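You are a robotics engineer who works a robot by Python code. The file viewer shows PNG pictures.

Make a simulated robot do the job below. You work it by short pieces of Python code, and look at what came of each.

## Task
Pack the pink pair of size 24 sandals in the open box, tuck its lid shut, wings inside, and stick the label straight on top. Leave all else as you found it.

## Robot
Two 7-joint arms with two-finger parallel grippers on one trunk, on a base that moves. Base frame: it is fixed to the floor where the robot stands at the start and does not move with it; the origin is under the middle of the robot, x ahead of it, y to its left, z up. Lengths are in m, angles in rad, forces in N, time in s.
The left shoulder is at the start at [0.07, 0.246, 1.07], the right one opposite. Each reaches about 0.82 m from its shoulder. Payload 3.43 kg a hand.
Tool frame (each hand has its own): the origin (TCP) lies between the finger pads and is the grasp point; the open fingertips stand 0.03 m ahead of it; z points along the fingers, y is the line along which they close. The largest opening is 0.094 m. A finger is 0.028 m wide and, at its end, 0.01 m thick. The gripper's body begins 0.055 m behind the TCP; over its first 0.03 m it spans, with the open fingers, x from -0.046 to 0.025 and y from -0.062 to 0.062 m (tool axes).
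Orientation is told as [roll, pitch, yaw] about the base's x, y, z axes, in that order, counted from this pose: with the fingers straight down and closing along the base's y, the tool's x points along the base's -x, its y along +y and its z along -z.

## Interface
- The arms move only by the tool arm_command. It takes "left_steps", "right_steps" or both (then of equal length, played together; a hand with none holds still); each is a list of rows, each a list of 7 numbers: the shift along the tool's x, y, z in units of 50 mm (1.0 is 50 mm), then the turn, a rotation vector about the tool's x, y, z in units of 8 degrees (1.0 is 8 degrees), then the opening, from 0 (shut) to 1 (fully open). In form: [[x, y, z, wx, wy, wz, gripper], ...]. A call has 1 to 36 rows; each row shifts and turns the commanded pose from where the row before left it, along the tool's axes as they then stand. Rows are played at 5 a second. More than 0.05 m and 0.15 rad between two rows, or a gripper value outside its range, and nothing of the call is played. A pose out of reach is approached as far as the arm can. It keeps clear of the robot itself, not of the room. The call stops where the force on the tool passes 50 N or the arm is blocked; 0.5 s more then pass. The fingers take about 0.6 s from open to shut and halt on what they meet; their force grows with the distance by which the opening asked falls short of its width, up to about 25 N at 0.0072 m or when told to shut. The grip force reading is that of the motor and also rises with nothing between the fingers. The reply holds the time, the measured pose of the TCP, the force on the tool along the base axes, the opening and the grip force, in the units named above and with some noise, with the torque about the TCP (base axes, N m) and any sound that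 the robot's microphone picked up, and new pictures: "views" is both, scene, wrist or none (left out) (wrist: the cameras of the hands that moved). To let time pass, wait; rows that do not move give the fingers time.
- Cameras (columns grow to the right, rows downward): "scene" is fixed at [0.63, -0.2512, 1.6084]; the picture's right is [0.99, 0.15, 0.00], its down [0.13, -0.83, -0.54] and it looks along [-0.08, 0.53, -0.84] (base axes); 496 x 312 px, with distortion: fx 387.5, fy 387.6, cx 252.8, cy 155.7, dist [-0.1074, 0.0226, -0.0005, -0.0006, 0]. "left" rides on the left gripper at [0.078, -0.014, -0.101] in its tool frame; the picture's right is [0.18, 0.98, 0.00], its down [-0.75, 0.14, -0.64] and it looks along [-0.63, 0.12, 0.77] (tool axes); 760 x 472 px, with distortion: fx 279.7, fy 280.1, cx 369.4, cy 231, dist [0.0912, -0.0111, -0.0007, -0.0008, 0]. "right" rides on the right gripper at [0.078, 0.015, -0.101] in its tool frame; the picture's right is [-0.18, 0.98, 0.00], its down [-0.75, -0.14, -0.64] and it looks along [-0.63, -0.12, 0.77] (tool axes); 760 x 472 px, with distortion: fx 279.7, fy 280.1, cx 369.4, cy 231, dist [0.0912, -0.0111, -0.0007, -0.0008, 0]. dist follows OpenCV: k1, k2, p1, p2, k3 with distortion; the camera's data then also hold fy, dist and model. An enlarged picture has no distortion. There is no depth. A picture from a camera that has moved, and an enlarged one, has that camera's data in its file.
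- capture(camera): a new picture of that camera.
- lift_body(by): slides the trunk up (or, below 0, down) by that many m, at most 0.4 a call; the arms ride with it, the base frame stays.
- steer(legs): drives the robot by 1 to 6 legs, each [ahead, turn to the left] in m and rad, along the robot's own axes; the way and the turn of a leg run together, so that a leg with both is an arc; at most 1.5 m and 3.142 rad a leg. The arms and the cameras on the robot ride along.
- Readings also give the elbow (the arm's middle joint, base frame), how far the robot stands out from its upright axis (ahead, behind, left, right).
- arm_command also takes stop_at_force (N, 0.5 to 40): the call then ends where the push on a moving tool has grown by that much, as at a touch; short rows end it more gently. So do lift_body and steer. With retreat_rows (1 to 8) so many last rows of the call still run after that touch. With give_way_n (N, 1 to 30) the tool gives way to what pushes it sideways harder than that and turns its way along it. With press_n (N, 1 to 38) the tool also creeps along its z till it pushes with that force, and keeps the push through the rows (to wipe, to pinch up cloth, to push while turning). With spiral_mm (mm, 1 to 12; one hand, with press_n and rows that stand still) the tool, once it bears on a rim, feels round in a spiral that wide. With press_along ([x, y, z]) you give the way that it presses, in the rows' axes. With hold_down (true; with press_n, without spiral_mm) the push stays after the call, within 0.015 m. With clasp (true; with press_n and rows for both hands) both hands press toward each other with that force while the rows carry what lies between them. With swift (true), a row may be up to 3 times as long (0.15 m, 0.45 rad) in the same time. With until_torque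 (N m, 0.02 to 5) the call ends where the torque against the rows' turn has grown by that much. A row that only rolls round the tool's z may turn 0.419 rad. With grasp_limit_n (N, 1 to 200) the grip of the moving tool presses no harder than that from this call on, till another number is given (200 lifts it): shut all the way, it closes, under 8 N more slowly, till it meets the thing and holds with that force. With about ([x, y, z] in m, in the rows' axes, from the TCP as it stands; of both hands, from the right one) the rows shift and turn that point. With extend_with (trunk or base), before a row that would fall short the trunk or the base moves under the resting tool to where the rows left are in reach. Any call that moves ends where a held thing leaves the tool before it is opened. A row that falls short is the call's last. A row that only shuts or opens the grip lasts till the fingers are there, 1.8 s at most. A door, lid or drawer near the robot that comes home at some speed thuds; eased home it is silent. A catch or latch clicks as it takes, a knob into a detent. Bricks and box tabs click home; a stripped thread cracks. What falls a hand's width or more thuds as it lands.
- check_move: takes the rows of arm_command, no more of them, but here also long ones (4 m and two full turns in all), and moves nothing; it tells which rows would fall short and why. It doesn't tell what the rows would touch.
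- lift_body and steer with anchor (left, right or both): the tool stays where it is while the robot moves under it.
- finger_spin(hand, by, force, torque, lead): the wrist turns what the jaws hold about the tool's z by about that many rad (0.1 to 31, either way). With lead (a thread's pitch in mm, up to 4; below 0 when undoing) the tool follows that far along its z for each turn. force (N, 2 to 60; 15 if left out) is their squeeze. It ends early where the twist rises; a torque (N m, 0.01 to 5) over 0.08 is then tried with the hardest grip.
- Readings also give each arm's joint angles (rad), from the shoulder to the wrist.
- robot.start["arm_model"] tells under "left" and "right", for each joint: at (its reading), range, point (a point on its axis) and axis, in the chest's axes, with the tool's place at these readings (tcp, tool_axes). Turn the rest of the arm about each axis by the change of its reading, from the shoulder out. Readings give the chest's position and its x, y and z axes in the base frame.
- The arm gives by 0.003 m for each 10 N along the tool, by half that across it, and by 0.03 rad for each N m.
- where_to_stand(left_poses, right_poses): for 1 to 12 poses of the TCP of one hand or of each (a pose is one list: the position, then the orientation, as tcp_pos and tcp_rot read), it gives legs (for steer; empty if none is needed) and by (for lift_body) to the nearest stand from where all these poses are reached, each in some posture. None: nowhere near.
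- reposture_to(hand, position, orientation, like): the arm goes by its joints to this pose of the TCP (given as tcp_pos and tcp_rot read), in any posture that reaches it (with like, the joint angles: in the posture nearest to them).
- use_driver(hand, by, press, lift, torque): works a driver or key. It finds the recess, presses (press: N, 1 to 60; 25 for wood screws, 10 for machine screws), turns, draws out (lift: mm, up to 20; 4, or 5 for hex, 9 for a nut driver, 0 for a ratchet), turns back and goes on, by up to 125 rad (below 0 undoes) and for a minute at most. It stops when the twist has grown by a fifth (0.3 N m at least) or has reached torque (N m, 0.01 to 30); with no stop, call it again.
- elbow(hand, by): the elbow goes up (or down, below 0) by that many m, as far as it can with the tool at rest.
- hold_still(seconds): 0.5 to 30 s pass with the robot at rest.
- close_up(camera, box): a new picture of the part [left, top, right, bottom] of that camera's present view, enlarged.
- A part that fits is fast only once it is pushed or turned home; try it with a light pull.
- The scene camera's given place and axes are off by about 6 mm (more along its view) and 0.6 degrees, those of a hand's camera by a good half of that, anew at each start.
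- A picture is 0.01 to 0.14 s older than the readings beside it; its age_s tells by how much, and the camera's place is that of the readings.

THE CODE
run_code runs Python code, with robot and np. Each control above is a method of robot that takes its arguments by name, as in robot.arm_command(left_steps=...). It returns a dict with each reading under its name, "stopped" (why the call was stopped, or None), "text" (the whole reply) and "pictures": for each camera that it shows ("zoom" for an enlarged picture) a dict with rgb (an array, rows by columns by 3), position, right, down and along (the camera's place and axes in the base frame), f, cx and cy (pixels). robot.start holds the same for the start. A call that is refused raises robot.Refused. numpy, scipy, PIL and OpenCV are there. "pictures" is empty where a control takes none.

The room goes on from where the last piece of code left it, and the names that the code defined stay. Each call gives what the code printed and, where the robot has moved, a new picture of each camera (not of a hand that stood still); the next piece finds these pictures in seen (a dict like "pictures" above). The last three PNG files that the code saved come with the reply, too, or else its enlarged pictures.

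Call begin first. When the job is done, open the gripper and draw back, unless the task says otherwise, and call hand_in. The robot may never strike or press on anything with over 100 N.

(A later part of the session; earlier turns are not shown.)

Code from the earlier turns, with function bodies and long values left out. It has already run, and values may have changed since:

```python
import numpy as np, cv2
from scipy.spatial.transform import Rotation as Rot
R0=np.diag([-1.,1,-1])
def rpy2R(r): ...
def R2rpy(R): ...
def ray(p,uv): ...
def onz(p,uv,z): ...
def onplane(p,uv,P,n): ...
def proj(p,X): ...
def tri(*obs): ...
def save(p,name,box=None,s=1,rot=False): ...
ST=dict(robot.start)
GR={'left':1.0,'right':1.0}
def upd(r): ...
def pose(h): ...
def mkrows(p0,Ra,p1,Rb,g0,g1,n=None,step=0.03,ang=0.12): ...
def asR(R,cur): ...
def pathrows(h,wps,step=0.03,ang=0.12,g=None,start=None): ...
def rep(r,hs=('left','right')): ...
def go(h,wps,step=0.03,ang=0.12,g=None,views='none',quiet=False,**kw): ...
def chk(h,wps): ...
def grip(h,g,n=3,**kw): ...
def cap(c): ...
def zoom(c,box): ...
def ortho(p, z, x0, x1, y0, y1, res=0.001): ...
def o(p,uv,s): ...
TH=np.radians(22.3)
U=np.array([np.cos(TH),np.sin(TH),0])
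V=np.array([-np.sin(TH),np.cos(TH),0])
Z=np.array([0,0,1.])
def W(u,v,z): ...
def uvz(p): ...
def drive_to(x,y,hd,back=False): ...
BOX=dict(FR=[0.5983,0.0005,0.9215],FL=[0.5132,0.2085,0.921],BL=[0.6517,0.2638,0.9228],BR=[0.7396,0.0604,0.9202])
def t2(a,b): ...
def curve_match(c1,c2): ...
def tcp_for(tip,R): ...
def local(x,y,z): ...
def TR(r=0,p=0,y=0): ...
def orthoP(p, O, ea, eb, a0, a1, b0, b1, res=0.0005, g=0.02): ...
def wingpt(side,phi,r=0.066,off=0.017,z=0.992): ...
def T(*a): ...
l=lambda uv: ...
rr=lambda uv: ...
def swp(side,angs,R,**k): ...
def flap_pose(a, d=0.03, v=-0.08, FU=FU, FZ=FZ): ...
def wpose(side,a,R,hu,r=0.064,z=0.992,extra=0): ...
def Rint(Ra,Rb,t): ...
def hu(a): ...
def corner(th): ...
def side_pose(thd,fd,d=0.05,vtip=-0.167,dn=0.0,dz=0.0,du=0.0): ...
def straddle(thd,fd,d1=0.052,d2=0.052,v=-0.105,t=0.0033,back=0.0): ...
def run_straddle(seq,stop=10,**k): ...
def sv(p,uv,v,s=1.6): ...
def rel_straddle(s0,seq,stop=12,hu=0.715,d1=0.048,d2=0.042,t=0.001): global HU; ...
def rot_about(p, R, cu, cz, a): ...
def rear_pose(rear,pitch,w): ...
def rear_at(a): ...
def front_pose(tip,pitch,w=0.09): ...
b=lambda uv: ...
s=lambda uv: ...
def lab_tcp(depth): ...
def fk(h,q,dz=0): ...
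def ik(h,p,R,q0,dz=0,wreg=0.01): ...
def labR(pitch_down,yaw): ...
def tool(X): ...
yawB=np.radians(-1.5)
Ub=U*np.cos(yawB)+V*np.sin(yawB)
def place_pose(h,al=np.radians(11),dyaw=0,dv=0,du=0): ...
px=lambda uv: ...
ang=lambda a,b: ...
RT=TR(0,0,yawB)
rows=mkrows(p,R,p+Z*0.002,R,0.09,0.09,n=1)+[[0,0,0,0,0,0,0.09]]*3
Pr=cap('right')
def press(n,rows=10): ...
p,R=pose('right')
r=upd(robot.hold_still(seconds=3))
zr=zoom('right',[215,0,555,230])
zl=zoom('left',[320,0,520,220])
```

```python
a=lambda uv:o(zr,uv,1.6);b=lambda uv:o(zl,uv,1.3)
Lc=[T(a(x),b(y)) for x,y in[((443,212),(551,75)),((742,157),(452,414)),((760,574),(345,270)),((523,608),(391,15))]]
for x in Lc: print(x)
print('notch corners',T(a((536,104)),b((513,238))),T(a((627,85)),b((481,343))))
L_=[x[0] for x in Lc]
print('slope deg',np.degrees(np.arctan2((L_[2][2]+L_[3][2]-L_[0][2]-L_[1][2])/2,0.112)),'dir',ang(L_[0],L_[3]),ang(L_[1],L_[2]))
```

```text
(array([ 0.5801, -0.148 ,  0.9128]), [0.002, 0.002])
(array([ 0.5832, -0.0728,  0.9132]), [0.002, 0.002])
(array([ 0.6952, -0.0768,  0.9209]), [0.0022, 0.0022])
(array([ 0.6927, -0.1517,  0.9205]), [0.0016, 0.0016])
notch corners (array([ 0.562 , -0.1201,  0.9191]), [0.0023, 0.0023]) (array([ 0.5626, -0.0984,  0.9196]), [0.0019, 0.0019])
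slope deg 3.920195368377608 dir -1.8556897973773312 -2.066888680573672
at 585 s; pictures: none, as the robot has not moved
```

```python
Bc=[uvz(onz(zr,px(uv),0.921)) for uv in[(116,187),(135,190),(165,192),(320,694),(335,688),(1078,8),(1060,12),(230,172),(380,141)]]
for x in Bc: print(x)
RpR=TR(0.6,0,yawB);tipP=W(0.665,-0.2215,0.925)
chk('right',[(tcp_for(tipP+Z*0.05,RpR),RpR),(tcp_for(tipP,RpR),RpR)])
print(ST['left_joint angles'])
for yw in(np.pi/2,0,-np.pi/2):
    Rh_=TR(0,0,yw+yawB);print(yw)
    chk('left',[(W(0.52,0.0,1.03),labR(0.7,0)),(W(0.56,-0.05,1.03),labR(1.5,0)),(W(0.57,-0.10,1.0),TR(0,0,yw/2+0.78)),(W(0.57,-0.12,1.0),Rh_),(W(0.57,-0.175,0.945),Rh_)])
```

```text
[ 0.558  -0.2211  0.921 ]
[ 0.5595 -0.2169  0.921 ]
[ 0.5613 -0.21    0.921 ]
[ 0.7119 -0.2257  0.921 ]
[ 0.7105 -0.2198  0.921 ]
[0.5673 0.0025 0.921 ]
[ 0.5673 -0.0012  0.921 ]
[ 0.5604 -0.1928  0.921 ]
[ 0.5613 -0.1554  0.921 ]
every row is in reach
[1.592, 0.037, 0.787, 2.222, -1.04, 2.69, -0.309]
1.5707963267948966
left hand would fall short: row 6, 7, 8 (row 6: the arm would meet the other arm; short by 0.049 m and 0.052 rad; no clear posture reaches the last pose from here; it does with the base 0.1 m ahead and 0.0 to the left; it does with the tool turned by [0.087, -0.244, 0.0] rad about the base axes; with extend_with the robot looks for a place from which the rows are in reach)
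0
left hand would fall short: row 6, 7, 8, 9, 10, 11, 12 (row 6: the arm would meet the other arm; short by 0.01 m and 0.14 rad; no clear posture reaches the last pose from here; it does with the base 0.1 m ahead and 0.0 to the left; it does with the tool turned by [0.192, -0.489, 0.0] rad about the base axes; with extend_with the robot looks for a place from which the rows are in reach)
-1.5707963267948966
left hand would fall short: row 7, 8, 9, 10, 11, 12, 13, 14, 15, 16, 17, 18 (row 7: the arm would meet the other arm; short by 0.01 m and 0.279 rad; no clear posture reaches the last pose from here; it does with the base 0.1 m ahead and 0.0 to the left; it does with the tool turned by [0.244, -0.105, 0.0] rad about the base axes; with extend_with the robot looks for a place from which the rows are in reach)
at 585 s; pictures: scene
```

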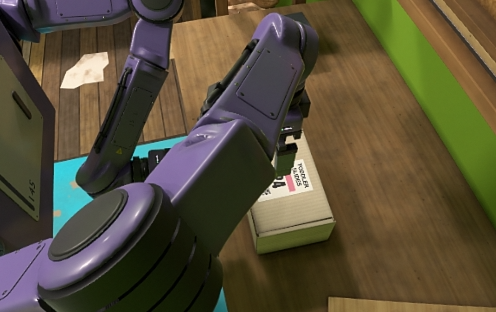

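```python
RpR=TR(0.5,0,yawB);tipP=W(0.675,-0.2135,0.926)
r=go('right',[(tcp_for(tipP+Z*0.07,RpR),RpR),(tcp_for(tipP+Z*0.012,RpR),RpR)],g=0.0,step=0.015,ang=0.08,stop_at_force=5)
print(uvz(ST['right_elbow']))
for yw in(np.pi/2,0,-np.pi/2):
    Rh_=TR(-0.15,0,0)@R0@Rot.from_rotvec(-Z*TH).as_matrix()@TR(0,0,yw+yawB) if False else Rot.from_rotvec(-U*0.2).as_matrix()@TR(0,0,yw+yawB);print(yw)
    chk('left',[(W(0.52,0.02,1.03),labR(0.7,0)),(W(0.56,0.02,1.03),labR(1.5,0)),(W(0.57,0.0,1.02),TR(0,0,yw/2+0.78)),(W(0.57,-0.05,1.0),Rh_),(W(0.57,-0.165,0.99),Rh_),(W(0.57,-0.165,0.945),Rh_)])
```

```text
right pos [0.71   0.0432 0.9661] rot [0.497 0.006 0.369] F [-0.5, -0.1, -0.1] M [0.01, 0.0, 0.0] w 0.0001 gf 19.6
  > right joints allow a turn about the tool's z of: [3.142, -4.189]
[ 0.4206 -0.5093  1.2462]
1.5707963267948966
left hand would fall short: row 2 (row 2: joint 4 at its end (1 is at the shoulder); short by 0.031 m and 0.122 rad; another posture of the arm reaches the last pose; with extend_with the robot looks for a place from which the rows are in reach)
0
left hand would fall short: row 2 (row 2: joint 4 at its end (1 is at the shoulder); short by 0.031 m and 0.122 rad; another posture of the arm reaches the last pose; with extend_with the robot looks for a place from which the rows are in reach)
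-1.5707963267948966
left hand would fall short: row 2, 14, 15, 16, 17, 18, 19, 20 (row 2: joint 4 at its end (1 is at the shoulder); short by 0.031 m and 0.122 rad; another posture of the arm reaches the last pose; with extend_with the robot looks for a place from which the rows are in reach)
at 593 s; pictures: scene, right
```

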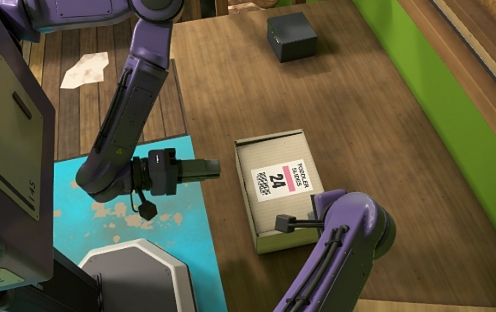

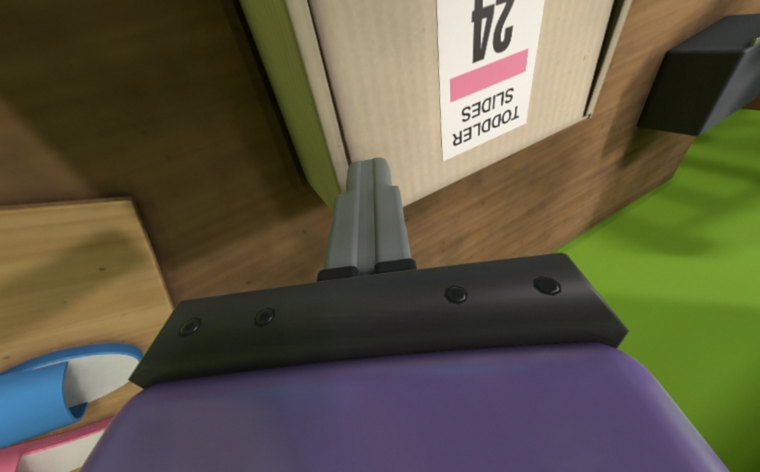

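```python
Rh_=TR(-0.15,0.15,yawB)
tipK=W(0.582,-0.165,0.917)
wp=[(W(0.55,-0.08,1.0),labR(0.4,0)),(W(0.58,-0.05,1.02),labR(1.0,0)),(W(0.58,-0.02,1.02),labR(1.5,0)),(W(0.58,-0.02,1.02),TR(0,0,0.78)),(W(0.58,-0.05,1.0),Rh_),(tcp_for(tipK+Z*0.025,Rh_),Rh_)]
c=chk('left',wp+[(tcp_for(tipK,Rh_),Rh_)])
if 'every row' in c['text']:
    r=go('left',wp,g=0.0,step=0.02,ang=0.1,stop_at_force=5);print(uvz(ST['left_elbow']))
    r=go('right',[(tcp_for(tipP-Z*0.003,RpR),RpR)],step=0.002,stop_at_force=4)
    p,R=pose('right');print('right tip',uvz(p+R[:,2]*0.03))
```

```text
every row is in reach
left pos [0.6042 0.0741 0.9725] rot [-0.147  0.144  0.37 ] F [0.4, -0.3, 0.1] M [-0.01, -0.04, -0.03] w 0.0 gf 19.6
  > left joints allow a turn about the tool's z of: [0.524, -6.283]
[0.4597 0.1635 1.1732]
right pos [0.7117 0.0443 0.9525] rot [0.505 0.003 0.363] F [-0.4, 0.7, 1.0] M [0.0, -0.01, 0.01] w 0.0001 gf 19.9
STOPPED: stopped in row 9 (right hand): the force on the tool changed by as much as was asked; the commanded pose now lies on the row's line, as far along as the tool got
  > right joints allow a turn about the tool's z of: [3.142, -4.014]
  > stopped in row 9 (right hand): the force on the tool changed by as much as was asked; the commanded pose now lies on the row's line, as far along as the tool got
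right tip [ 0.6756 -0.2146  0.9262]
at 611 s; pictures: scene, right, left
```

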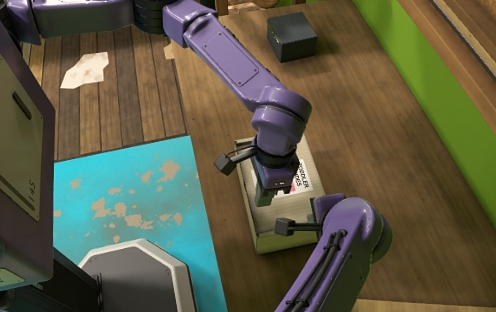

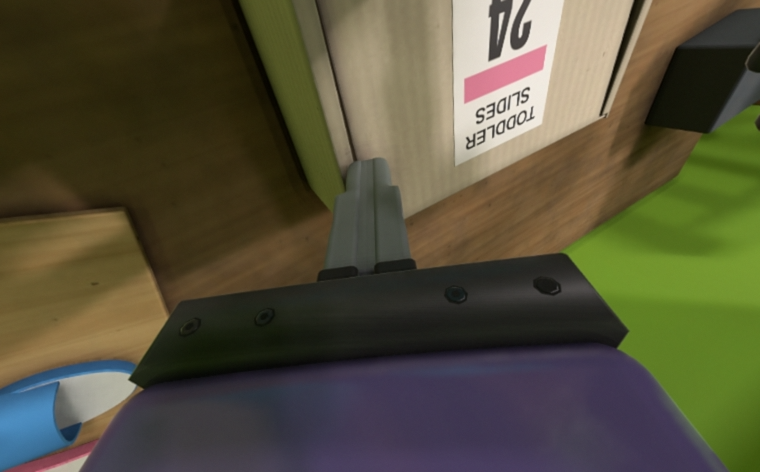

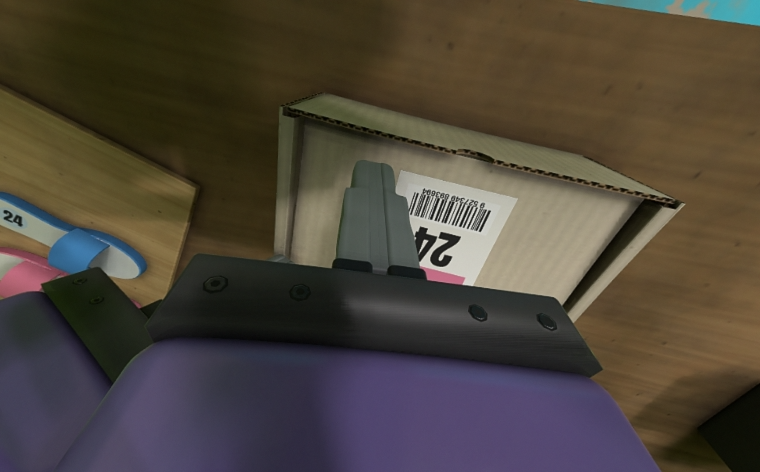

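```python
p,R=pose('right')
r=upd(robot.arm_command(right_steps=[[0,0,0,0,0,0,0]]*8,press_n=10,press_along=[float(x) for x in R.T@(-Z)],hold_down=True,views='none'));rep(r,('right',))
tipK=W(0.582,-0.169,0.917)
r=go('left',[(tcp_for(tipK,Rh_),Rh_)],step=0.003,stop_at_force=3.5)
p,R=pose('left');print('left tip',uvz(p+R[:,2]*0.03))
zl=zoom('left',[260,80,560,265]);save(zl,'a.png',s=1.3)
r=go('left',[(p-Ub*0.010,R)],step=0.001,stop_at_force=7)
p,R=pose('left');print('left tip',uvz(p+R[:,2]*0.03))
r=upd(robot.hold_still(seconds=1));rep(r)
zl=zoom('left',[260,80,560,265]);save(zl,'b.png',s=1.3)
```

```text
right pos [0.7103 0.0437 0.9505] rot [ 0.503 -0.001  0.359] F [-0.6, -0.8, 9.9] M [0.05, 0.02, 0.02] w 0.0001 gf 19.3
  > right joints allow a turn about the tool's z of: [3.142, -4.014]
left pos [0.6041 0.0694 0.9462] rot [-0.143  0.15   0.363] F [-0.8, -0.7, 1.3] M [0.04, 0.06, 0.01] w 0.0 gf 19.7
  > left joints allow a turn about the tool's z of: [0.524, -6.283]
left tip [ 0.5807 -0.1692  0.9168]
left pos [0.5956 0.0657 0.9468] rot [-0.145  0.148  0.363] F [0.0, -0.3, 1.3] M [0.01, -0.03, 0.01] w 0.0 gf 19.6
  > left joints allow a turn about the tool's z of: [0.524, -6.283]
left tip [ 0.5715 -0.1694  0.9174]
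left pos [0.5956 0.0657 0.9467] rot [-0.145  0.148  0.363] F [0.4, 0.2, 2.1] M [0.0, -0.02, 0.01] w 0.0 gf 19.8
right pos [0.7103 0.0437 0.9505] rot [ 0.503 -0.001  0.359] F [-0.7, 0.1, 8.9] M [0.06, 0.05, -0.01] w 0.0001 gf 19.9
at 619 s; pictures: scene, left, a.png, b.png
```

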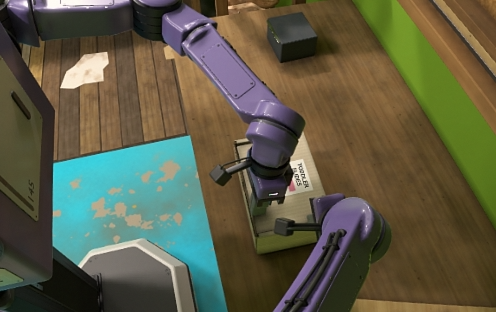

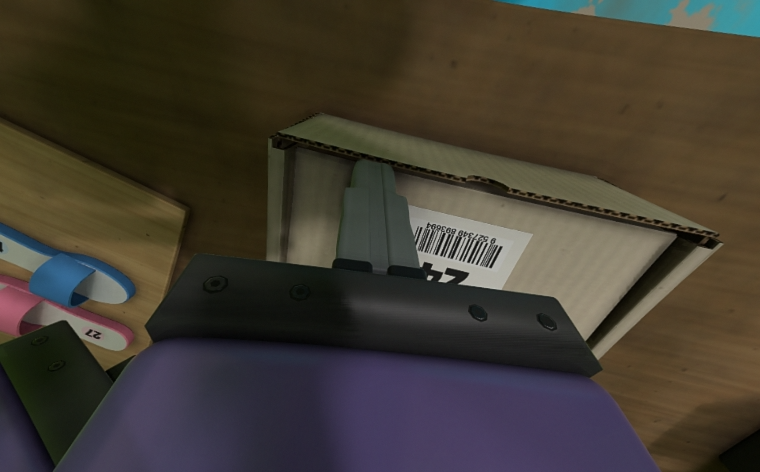

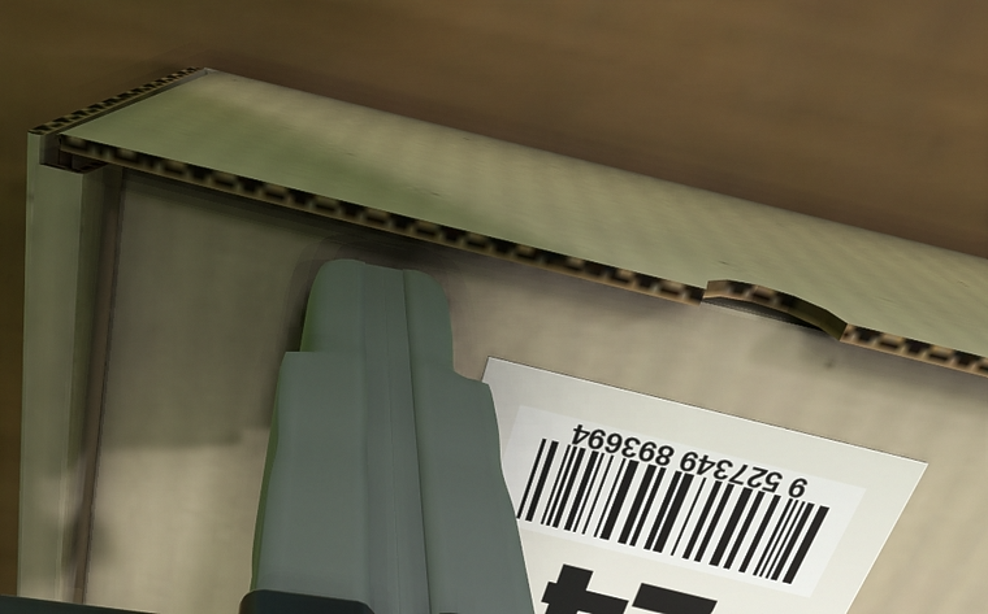

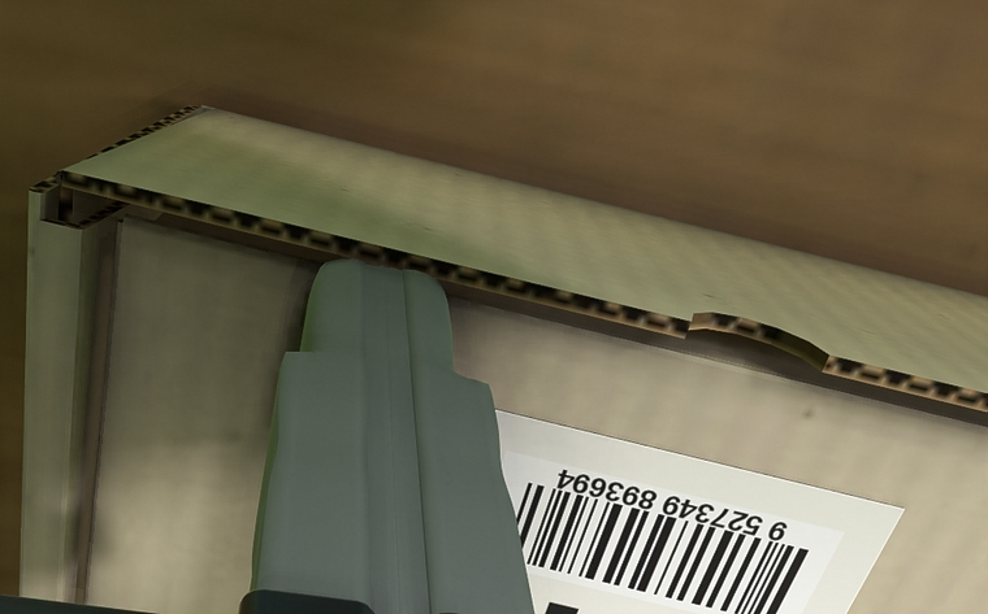

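```python
p,R=pose('left')
r=go('left',[(p-Ub*0.002,R)],step=0.001,stop_at_force=7,quiet=True)
p,R=pose('left')
r=go('left',[(p+Ub*0.002+Z*0.003,R),(p+Ub*0.004+Z*0.03,R)],step=0.003)
r=upd(robot.hold_still(seconds=3));rep(r)
zl=zoom('left',[260,70,560,255]);save(zl,'a.png',s=1.3)
Ps=zoom('scene',[215,120,345,265]);save(Ps,'b.png',s=2.2)
```

```text
left pos [0.5981 0.0671 0.9768] rot [-0.145  0.148  0.363] F [0.0, 0.2, -0.1] M [-0.03, -0.01, 0.01] w 0.0 gf 19.9
  > left joints allow a turn about the tool's z of: [0.524, -6.283]
left pos [0.5982 0.067  0.977 ] rot [-0.145  0.148  0.363] F [0.0, -0.6, -1.1] M [0.02, 0.03, -0.01] w 0.0 gf 20.0
right pos [0.7103 0.0438 0.9505] rot [ 0.503 -0.001  0.359] F [0.7, -0.2, 9.5] M [0.06, 0.07, 0.01] w 0.0001 gf 19.8
at 626 s; pictures: scene, left, a.png, b.png
```

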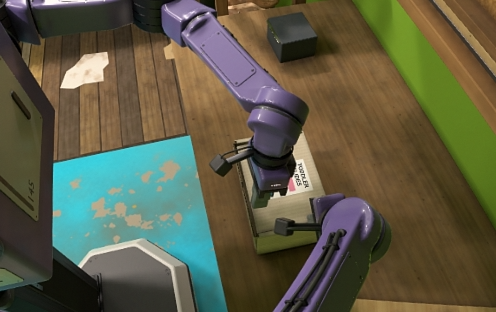

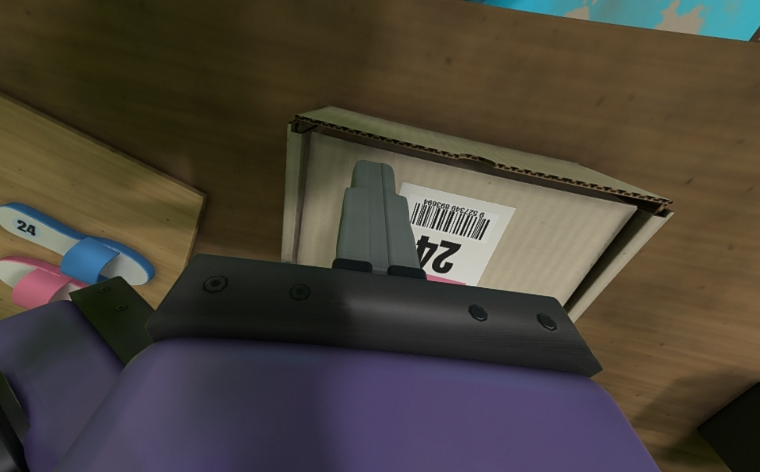

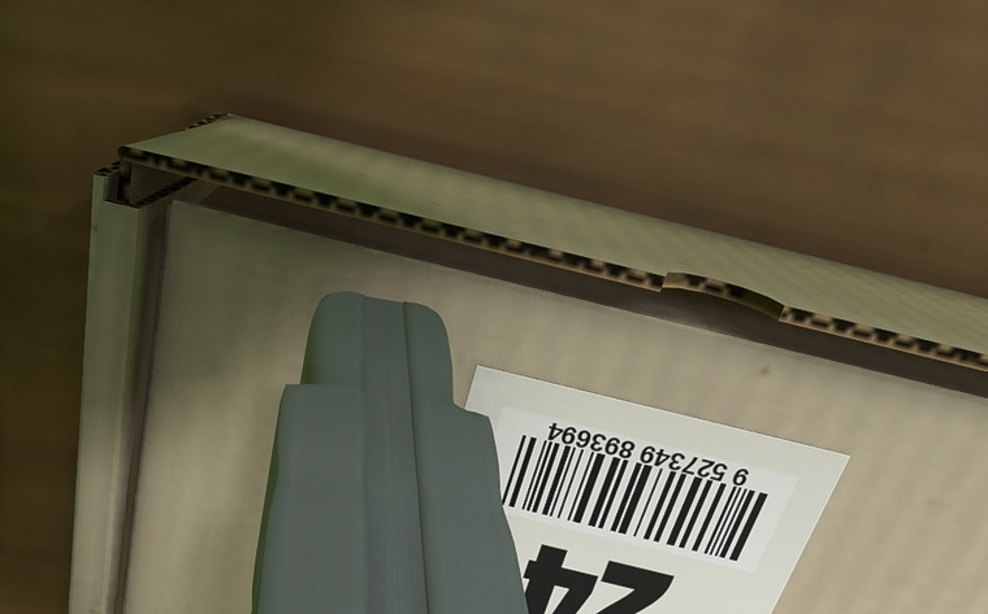

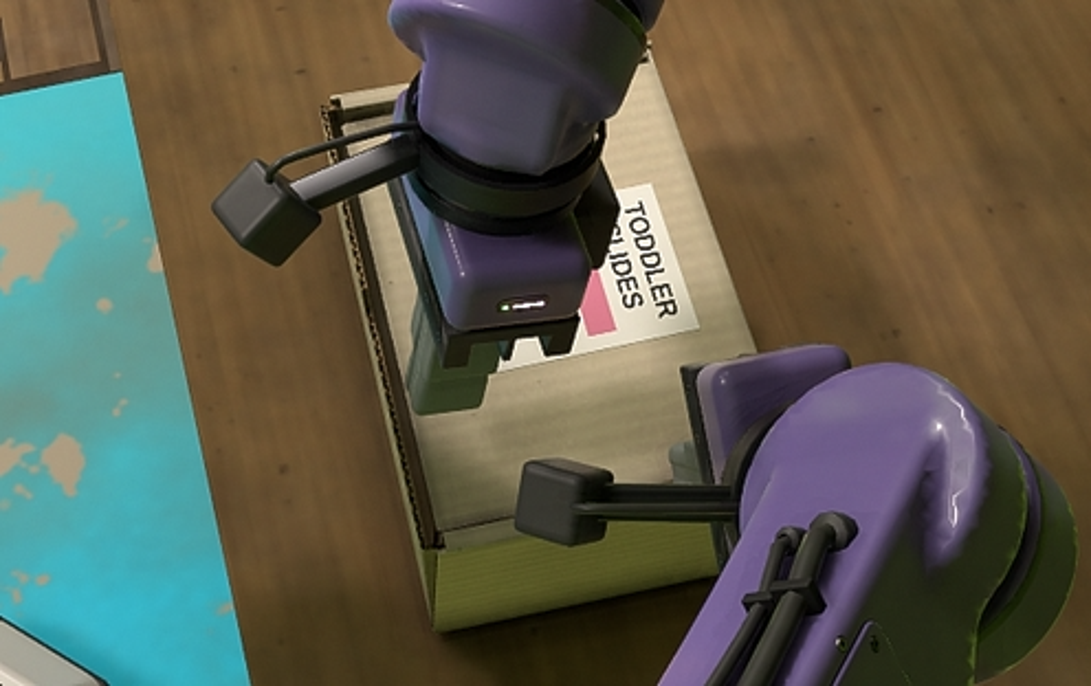

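```python
print('label corner z',uvz(onplane(zl,np.array((478,366))/1.3,W(0.580,-0.148,0),Ub)))
tipK=W(0.576,-0.169,0.9165)
r=go('left',[(tcp_for(tipK+Z*0.008,Rh_),Rh_),(tcp_for(tipK,Rh_),Rh_)],step=0.003,stop_at_force=3.5,quiet=True)
p,R=pose('left')
r=go('left',[(p-Ub*0.0155,R)],step=0.001,stop_at_force=6)
p,R=pose('left');print('left tip',uvz(p+R[:,2]*0.03))
r=upd(robot.hold_still(seconds=1));rep(r)
r=go('left',[(p+Ub*0.002+Z*0.003,R),(p+Ub*0.004+Z*0.03,R)],step=0.004,quiet=True)
zl=zoom('left',[260,70,560,255]);save(zl,'a.png',s=1.3)
```

```text
label corner z [ 0.5799 -0.1501  0.9091]
left pos [0.5902 0.0664 0.9466] rot [-0.156  0.149  0.361] F [0.7, 1.4, 1.1] M [0.04, -0.02, 0.01] w 0.0 gf 19.2
STOPPED: stopped in row 11 (left hand): the force on the tool changed by as much as was asked; the commanded pose now lies on the row's line, as far along as the tool got
  > left joints allow a turn about the tool's z of: [0.524, -6.283]
  > stopped in row 11 (left hand): the force on the tool changed by as much as was asked; the commanded pose now lies on the row's line, as far along as the tool got
left tip [ 0.5667 -0.1671  0.9173]
left pos [0.5904 0.0664 0.9461] rot [-0.154  0.151  0.359] F [0.4, 1.2, 0.8] M [0.01, -0.03, -0.01] w 0.0 gf 19.8
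right pos [0.7099 0.0438 0.9505] rot [ 0.503 -0.001  0.361] F [-0.7, 0.3, 9.2] M [0.05, 0.06, 0.09] w 0.0001 gf 19.6
at 634 s; pictures: scene, left, a.png
```

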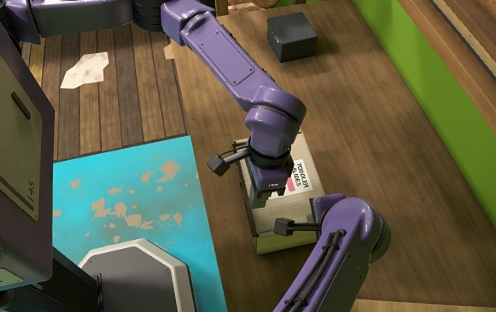

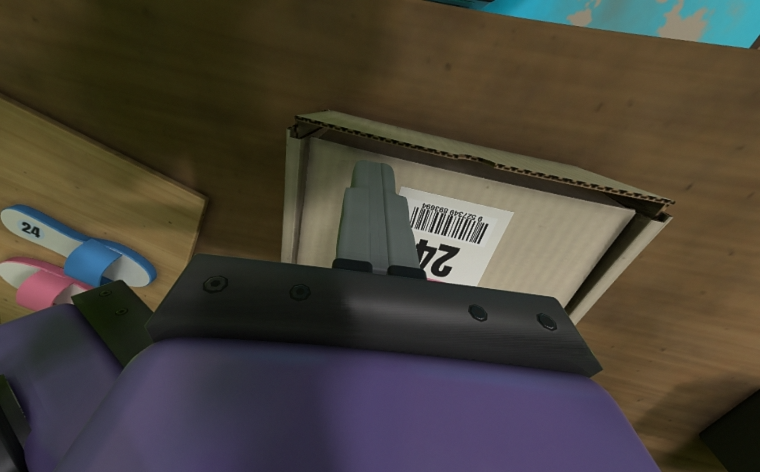

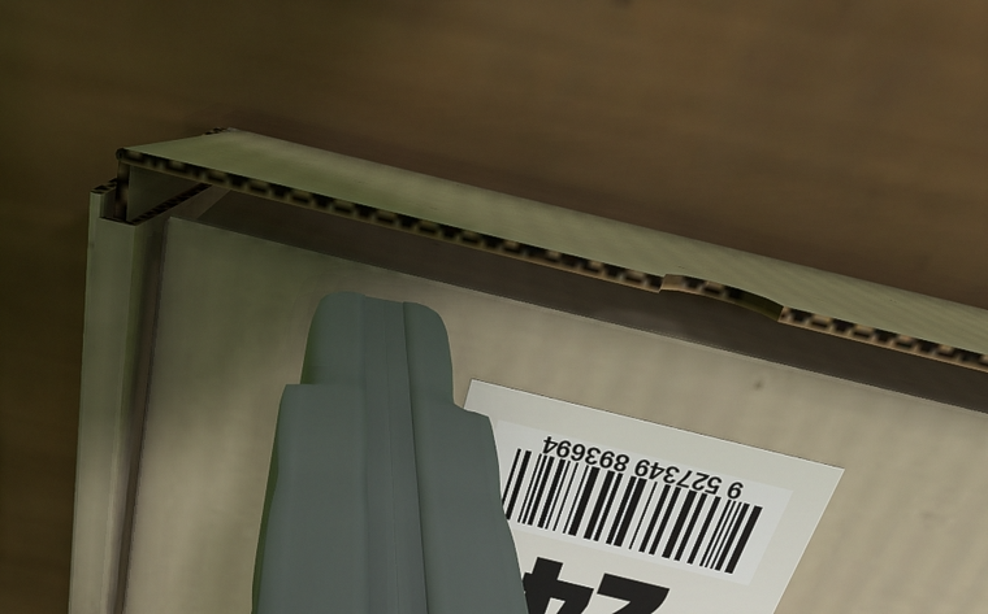

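```python
px3=lambda uv:(np.array(uv)+0.5)/1.3-0.5
for uv in[(300,204),(500,254),(900,346)]: print('wall inner top',uvz(onz(zl,px3(uv),0.9195)))
for uv in[(300,192),(500,242),(900,333)]: print('wall outer top',uvz(onz(zl,px3(uv),0.9195)))
for uv in[(300,250),(500,297),(900,392)]: print('lid edge',uvz(onz(zl,px3(uv),0.9105)))
print('side wall end',uvz(onz(zl,px3((93,190)),0.921)),'label',uvz(onz(zl,px3((471,379)),0.9125)))
```

```text
wall inner top [ 0.5518 -0.1868  0.9195]
wall inner top [ 0.5531 -0.1509  0.9195]
wall inner top [ 0.5544 -0.0797  0.9195]
wall outer top [ 0.5498 -0.1871  0.9195]
wall outer top [ 0.5511 -0.1514  0.9195]
wall outer top [ 0.5522 -0.0807  0.9195]
lid edge [ 0.562  -0.187   0.9105]
lid edge [ 0.5628 -0.1484  0.9105]
lid edge [ 0.5648 -0.0715  0.9105]
side wall end [ 0.5564 -0.2231  0.921 ] label [ 0.5791 -0.1501  0.9125]
at 634 s; pictures: none, as the robot has not moved
```

```python
Rq=TR(-0.15,-0.05,yawB)
r=go('left',[(tcp_for(W(0.525,-0.172,0.945),Rq),Rq),(tcp_for(W(0.527,-0.172,0.906),Rq),Rq)],step=0.008,stop_at_force=4,quiet=True)
r=go('left',[(tcp_for(W(0.5455,-0.1725,0.906),Rq),Rq)],step=0.0012,stop_at_force=7)
p,R=pose('left');print('left tip',uvz(p+R[:,2]*0.03))
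r=upd(robot.hold_still(seconds=1));rep(r)
Ps=zoom('scene',[215,120,345,265]);save(Ps,'b.png',s=2.2)
zl=zoom('left',[240,110,620,345]);save(zl,'a.png',s=1.3)
```

```text
left pos [0.5666 0.0512 0.9372] rot [-0.148 -0.051  0.366] F [-4.1, -1.3, -0.1] M [-0.06, 0.11, -0.01] w 0.0 gf 19.1
  > left joints allow a turn about the tool's z of: [0.873, -6.283]
left tip [ 0.5451 -0.1721  0.9076]
left pos [0.5668 0.0511 0.9376] rot [-0.146 -0.049  0.366] F [-2.3, -1.1, 0.3] M [-0.01, 0.06, 0.0] w 0.0 gf 19.9
right pos [0.7101 0.0439 0.9506] rot [ 0.502 -0.001  0.36 ] F [1.2, 0.2, 8.7] M [0.08, 0.01, -0.01] w 0.0001 gf 19.7
at 643 s; pictures: scene, left, b.png, a.png
```

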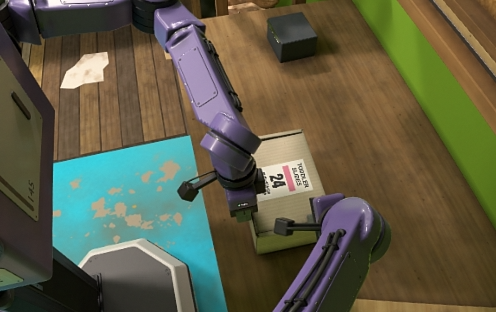

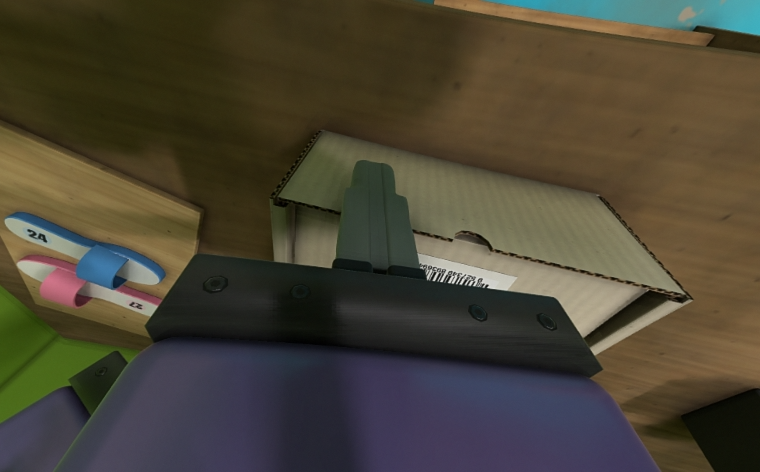

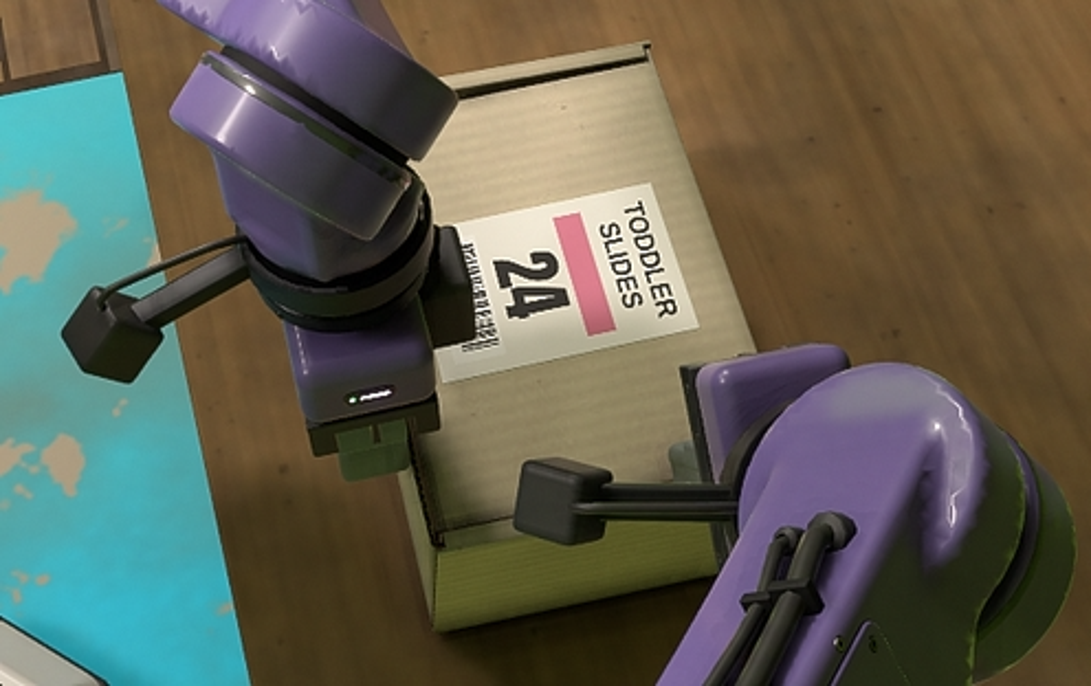

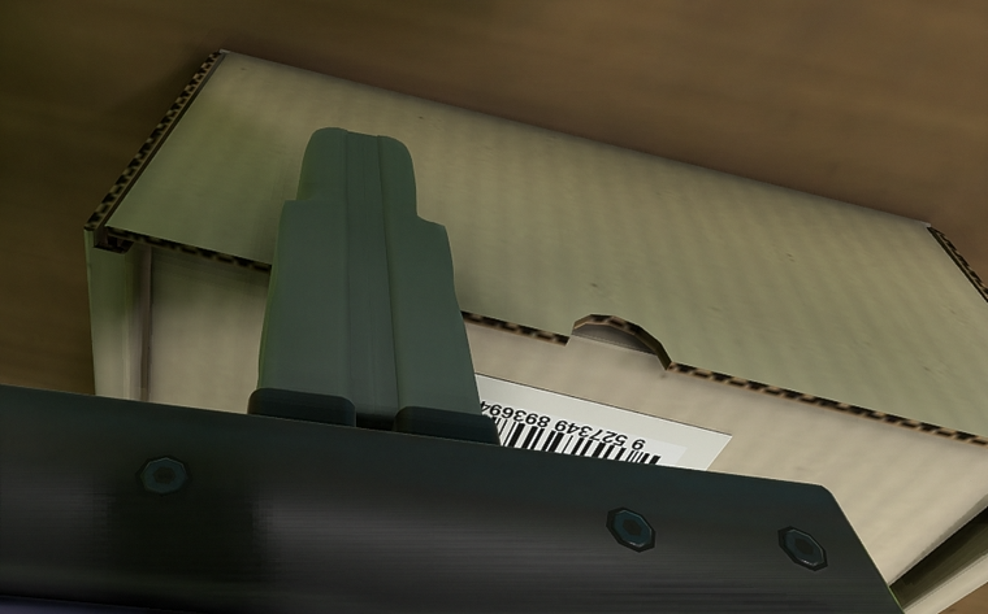

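```python
p,R=pose('left')
r=go('left',[(p-Ub*0.008,R),(p-Ub*0.008+Z*0.05,R)],step=0.006,quiet=True)
Rq2=TR(-0.1,-0.07,yawB)
r=go('left',[(tcp_for(W(0.60,-0.111,0.95),Rq2),Rq2)],step=0.012,stop_at_force=5,quiet=True)
Ps0=zoom('scene',[215,120,345,265])
r=go('left',[(tcp_for(W(0.612,-0.111,0.912),Rq2),Rq2)],step=0.003,stop_at_force=3,quiet=True)
p,R=pose('left');print('left tip',uvz(p+R[:,2]*0.03))
rows=[[0,0,0,0,0,0,0]]*5+mkrows(p,R,p+Ub*0.006,R,0,0,n=6)+[[0,0,0,0,0,0,0]]*2
r=upd(robot.arm_command(left_steps=rows,press_n=3,views='none'));rep(r)
p,R=pose('left');print('left tip',uvz(p+R[:,2]*0.03))
r=go('left',[(p+Z*0.012,R),(tcp_for(W(0.60,-0.111,0.95),Rq2),Rq2)],step=0.004,quiet=True)
Ps1=zoom('scene',[215,120,345,265])
save(np.hstack([Ps0['rgb'][:,120:380],Ps1['rgb'][:,120:380]]),'a.png',s=2.2)
```

```text
left pos [0.6042 0.1319 0.9451] rot [-0.092 -0.073  0.36 ] F [0.1, -0.6, 0.6] M [0.01, -0.01, 0.02] w 0.0 gf 19.3
STOPPED: stopped in row 14 (left hand): the force on the tool changed by as much as was asked; the commanded pose now lies on the row's line, as far along as the tool got
  > left joints allow a turn about the tool's z of: [0.698, -6.283]
  > stopped in row 14 (left hand): the force on the tool changed by as much as was asked; the commanded pose now lies on the row's line, as far along as the tool got
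left tip [ 0.6112 -0.1101  0.9153]
left pos [0.6097 0.1328 0.945 ] rot [-0.094 -0.069  0.36 ] F [-3.2, -0.1, 2.6] M [0.01, 0.11, 0.05] w 0.0 gf 19.4
right pos [0.71   0.0441 0.9504] rot [ 0.502 -0.003  0.36 ] F [-0.1, -0.1, 11.8] M [0.03, 0.0, -0.01] w 0.0001 gf 19.9
  > left joints allow a turn about the tool's z of: [0.524, -6.283]
left tip [ 0.6165 -0.1114  0.9152]
at 659 s; pictures: scene, left, a.png
```

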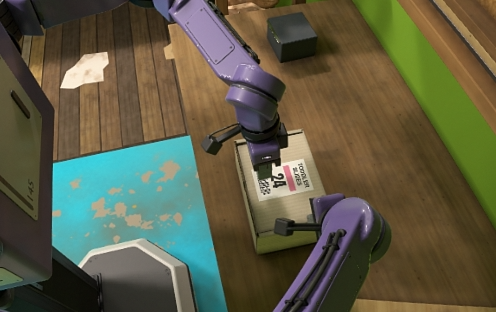

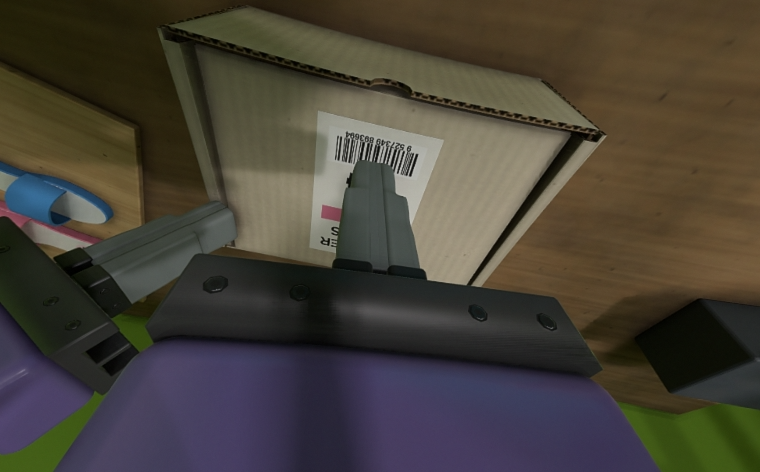

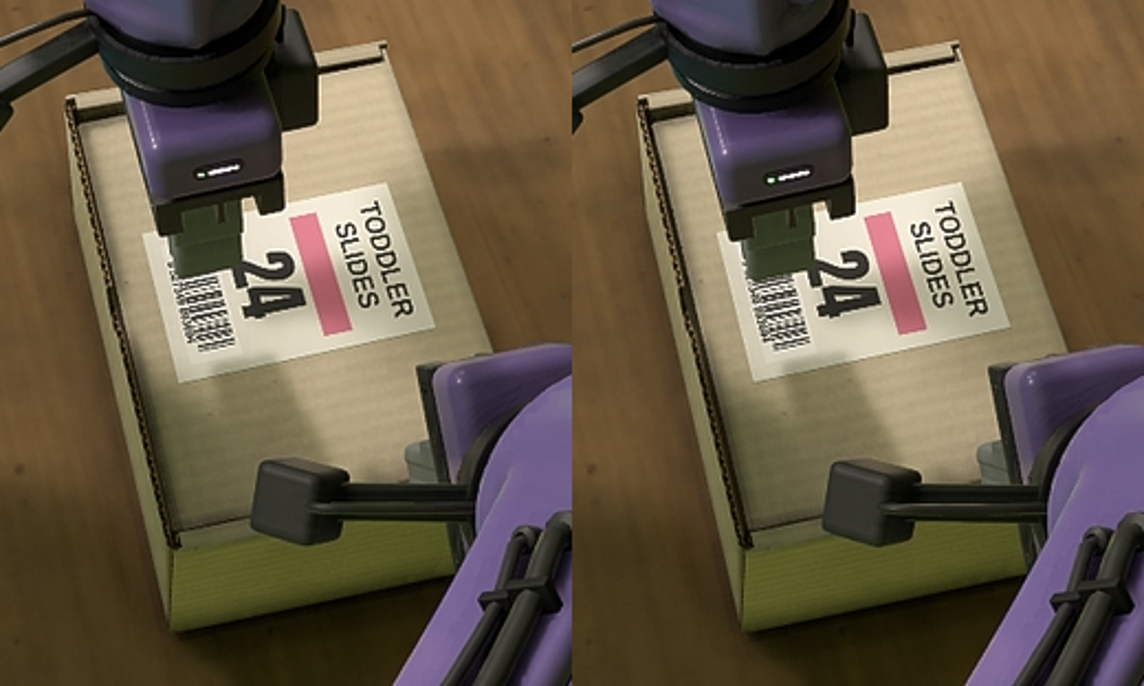

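```python
def shift(A,B,box):
    x0,y0,x1,y1=box
    a=cv2.cvtColor(np.asarray(A['rgb']).astype(np.uint8),cv2.COLOR_RGB2GRAY)[y0:y1,x0:x1].astype(np.float32)
    b=cv2.cvtColor(np.asarray(B['rgb']).astype(np.uint8),cv2.COLOR_RGB2GRAY)[y0:y1,x0:x1].astype(np.float32)
    M=np.eye(2,3,dtype=np.float32)
    cv2.findTransformECC(a,b,M,cv2.MOTION_TRANSLATION,(3,200,1e-6));return M[:,2]
print('mm per px',np.linalg.norm(onz(Ps0,(280,120),0.92)-onz(Ps0,(281,120),0.92))*1000)
for n,b in[('label far',(255,95,325,160)),('label near',(192,135,240,180)),('box BL',(275,10,305,40)),('box FL',(140,35,165,70)),('box FR',(185,225,220,260)),('table',(30,20,75,60))]: print(n,shift(Ps0,Ps1,b))
r=upd(robot.hold_still(seconds=3))
Ps2=zoom('scene',[215,120,345,265])
for n,b in[('label far',(255,95,325,160)),('label near',(192,135,240,180)),('box BL',(275,10,305,40)),('box FR',(185,225,220,260))]: print(n,shift(Ps0,Ps2,b))
```

```text
mm per px 0.9612716129121578
label far [ 1.2181 -0.262 ]
label near [ 1.0938 -0.4487]
box BL [ 0.771  -0.1381]
box FL [ 0.2243 -0.0623]
box FR [-0.0042  0.0726]
table [ 0.0125 -0.0055]
label far [ 1.2221 -0.2641]
label near [ 1.125  -0.4415]
box BL [ 0.7873 -0.1208]
box FR [-0.0479  0.0483]
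at 662 s; pictures: scene, 510_zoom.png
```

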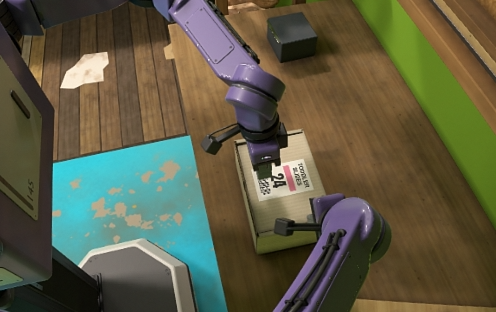

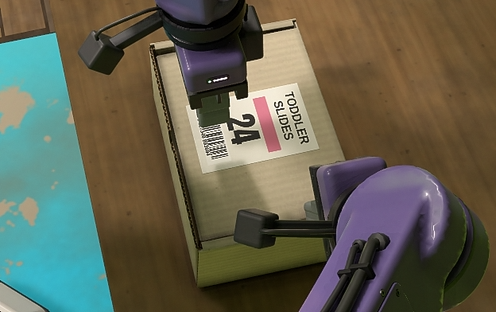

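```python
r=go('left',[(tcp_for(W(0.645,-0.112,0.93),Rq2),Rq2)],step=0.01,stop_at_force=4,quiet=True)
r=go('left',[(tcp_for(W(0.645,-0.112,0.914),Rq2),Rq2)],step=0.002,stop_at_force=3,quiet=True)
p,R=pose('left')
rows=[[0,0,0,0,0,0,0]]*5+mkrows(p,R,p-Ub*0.008,R,0,0,n=8)+[[0,0,0,0,0,0,0]]*2
r=upd(robot.arm_command(left_steps=rows,press_n=3,views='none'));rep(r)
p,R=pose('left')
r=go('left',[(p+Z*0.012,R),(tcp_for(W(0.60,-0.111,0.95),Rq2),Rq2)],step=0.004,quiet=True)
Ps3=zoom('scene',[215,120,345,265])
for n,b in[('label far',(255,95,325,160)),('label near',(192,135,240,180)),('box BL',(275,10,305,40)),('box FR',(185,225,220,260))]: print(n,shift(Ps0,Ps3,b))
r=go('left',[(W(0.59,-0.09,1.05),Rq2),(W(0.56,0.10,1.08),TR(-0.35,-0.15,0))],step=0.02,ang=0.1,stop_at_force=6)
p,R=pose('right')
r=go('right',[(p+Z*0.02,R)],step=0.004,quiet=True)
r=go('right',[(p+Z*0.10-V*0.04,R),(W(0.57,-0.33,1.08),TR(0.45,-0.1,0))],step=0.02,ang=0.1,stop_at_force=6)
r=grip('left',1.0,n=3);r=grip('right',1.0,n=3)
r=upd(robot.hold_still(seconds=15));print(uvz(ST['right_elbow']),uvz(ST['left_elbow']))
PsF=zoom('scene',[205,110,355,270]);save(PsF,'a.png',s=2.2)
```

```text
left pos [0.6368 0.1441 0.9477] rot [-0.096 -0.072  0.366] F [-0.3, 0.0, 1.3] M [0.03, 0.01, -0.01] w 0.0 gf 19.2
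STOPPED: stopped in row 8 (left hand): the force on the tool changed by as much as was asked; the commanded pose now lies on the row's line, as far along as the tool got
  > left joints allow a turn about the tool's z of: [0.524, -6.283]
  > stopped in row 8 (left hand): the force on the tool changed by as much as was asked; the commanded pose now lies on the row's line, as far along as the tool got
left pos [0.6292 0.1408 0.9475] rot [-0.096 -0.077  0.367] F [1.7, 1.5, 2.5] M [0.06, -0.07, -0.09] w 0.0 gf 19.5
right pos [0.7101 0.0438 0.9504] rot [0.504 0.001 0.36 ] F [-0.2, 0.5, 10.8] M [0.09, 0.04, 0.0] w 0.0001 gf 19.4
  > left joints allow a turn about the tool's z of: [0.524, -6.283]
label far [ 1.1614 -0.2386]
label near [ 0.9387 -0.4501]
box BL [ 0.6884 -0.0905]
box FR [-0.1382  0.0928]
left pos [0.4794 0.3046 1.0793] rot [-0.349 -0.152  0.391] F [0.3, -0.5, 0.6] M [-0.01, 0.02, 0.0] w 0.0 gf 19.4
  > left joints allow a turn about the tool's z of: [0.175, -5.76]
right pos [ 0.6523 -0.0897  1.0796] rot [ 0.453 -0.098  0.388] F [-0.7, 0.0, 0.0] M [0.04, -0.02, -0.04] w 0.0001 gf 19.2
  > right joints allow a turn about the tool's z of: [3.491, -4.014]
left pos [0.4797 0.3043 1.0795] rot [-0.349 -0.15   0.391] F [-0.5, -0.3, 0.2] M [-0.03, 0.0, 0.0] w 0.0936 gf 0.0
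  > left joints allow a turn about the tool's z of: [0.175, -5.76]
right pos [ 0.6525 -0.0895  1.0793] rot [ 0.453 -0.108  0.387] F [0.3, -0.4, -0.1] M [0.0, 0.02, 0.02] w 0.0939 gf 0.0
  > right joints allow a turn about the tool's z of: [3.491, -4.014]
[ 0.2833 -0.6186  1.2647] [0.3038 0.406  1.2217]
at 714 s; pictures: scene, right, left, a.png
```

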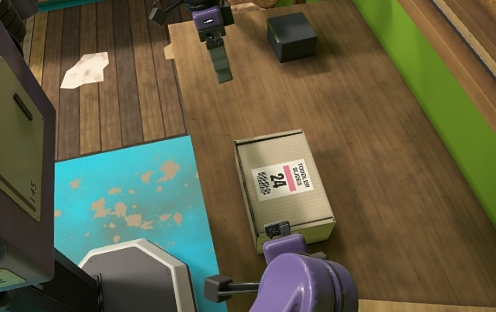

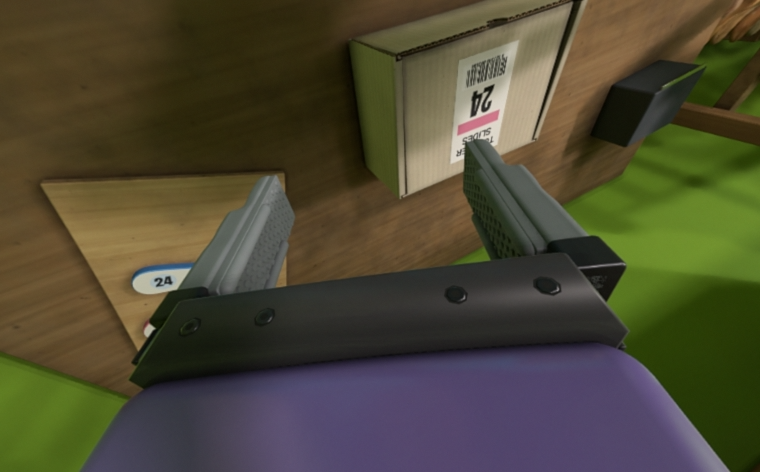

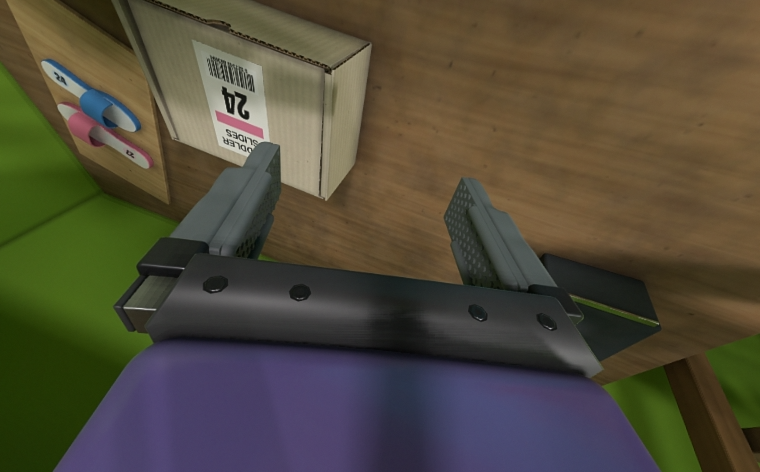

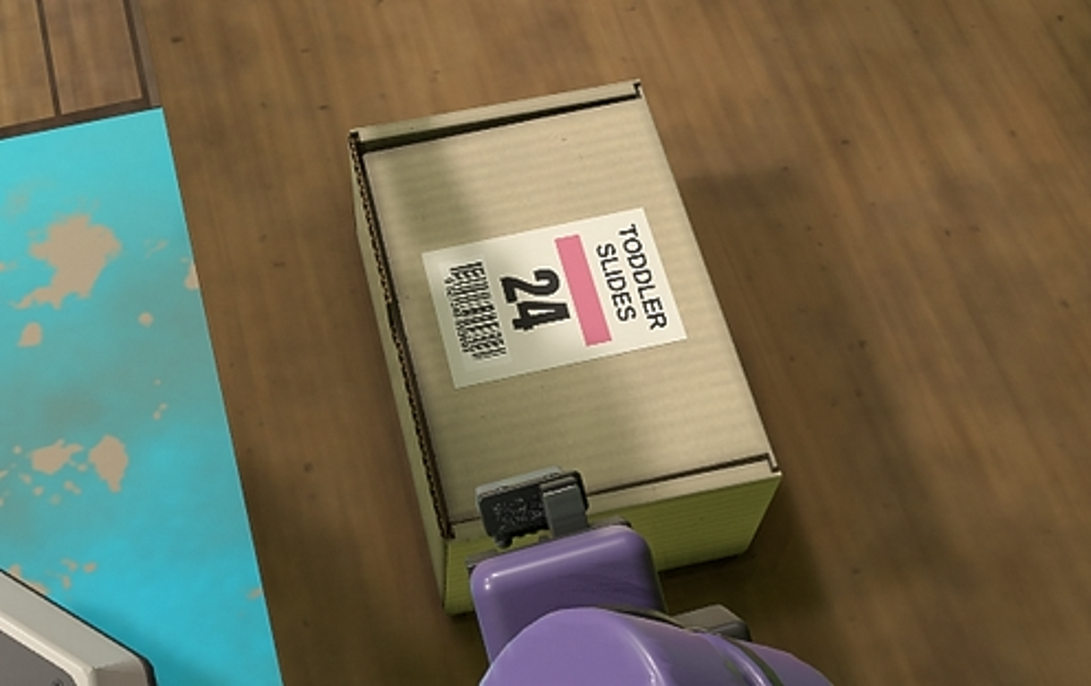

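```python
Pl=seen['left']
print('blue, 27 expected px',proj(Pl,[[0.8992,-0.2072,0.8385],[0.9843,-0.1083,0.842]]),'seen (60,77),(130,154)')
q=lambda uv,z:uvz(onz(PsF,(np.array(uv)+0.5)/2.2-0.5,z))
L_=[q((455,389),0.9125),q((422,253),0.9125),q((643,208),0.9207),q((687,338),0.9207)]
B_=[q((445,539),0.921),q((350,131),0.921),q((639,80),0.921),q((780,473),0.921)]
print('label',np.mean(L_,0),ang(L_[0],L_[3]),ang(L_[1],L_[2]))
print('box',np.mean(B_,0),ang(B_[0],B_[3]),ang(B_[1],B_[2]),'start',np.mean([uvz(v) for v in BOX.values()],0))
print(ST['left_force'],ST['right_force'])
```

```text
blue, 27 expected px [[ 64.3265  80.3293]
 [129.8049 153.0425]] seen (60,77),(130,154)
label [ 0.6362 -0.1125  0.9166] -2.0325189827938033 -2.8021157088156987
box [ 0.6356 -0.1122  0.921 ] -2.0494198783493007 -1.4976384294900982 start [ 0.6295 -0.1141  0.9214]
[-0.5, 0.4, -0.3] [0.0, 0.3, -0.1]
at 714 s; pictures: none, as the robot has not moved
```

Request:
hand_in()

```text
Handed in.
```

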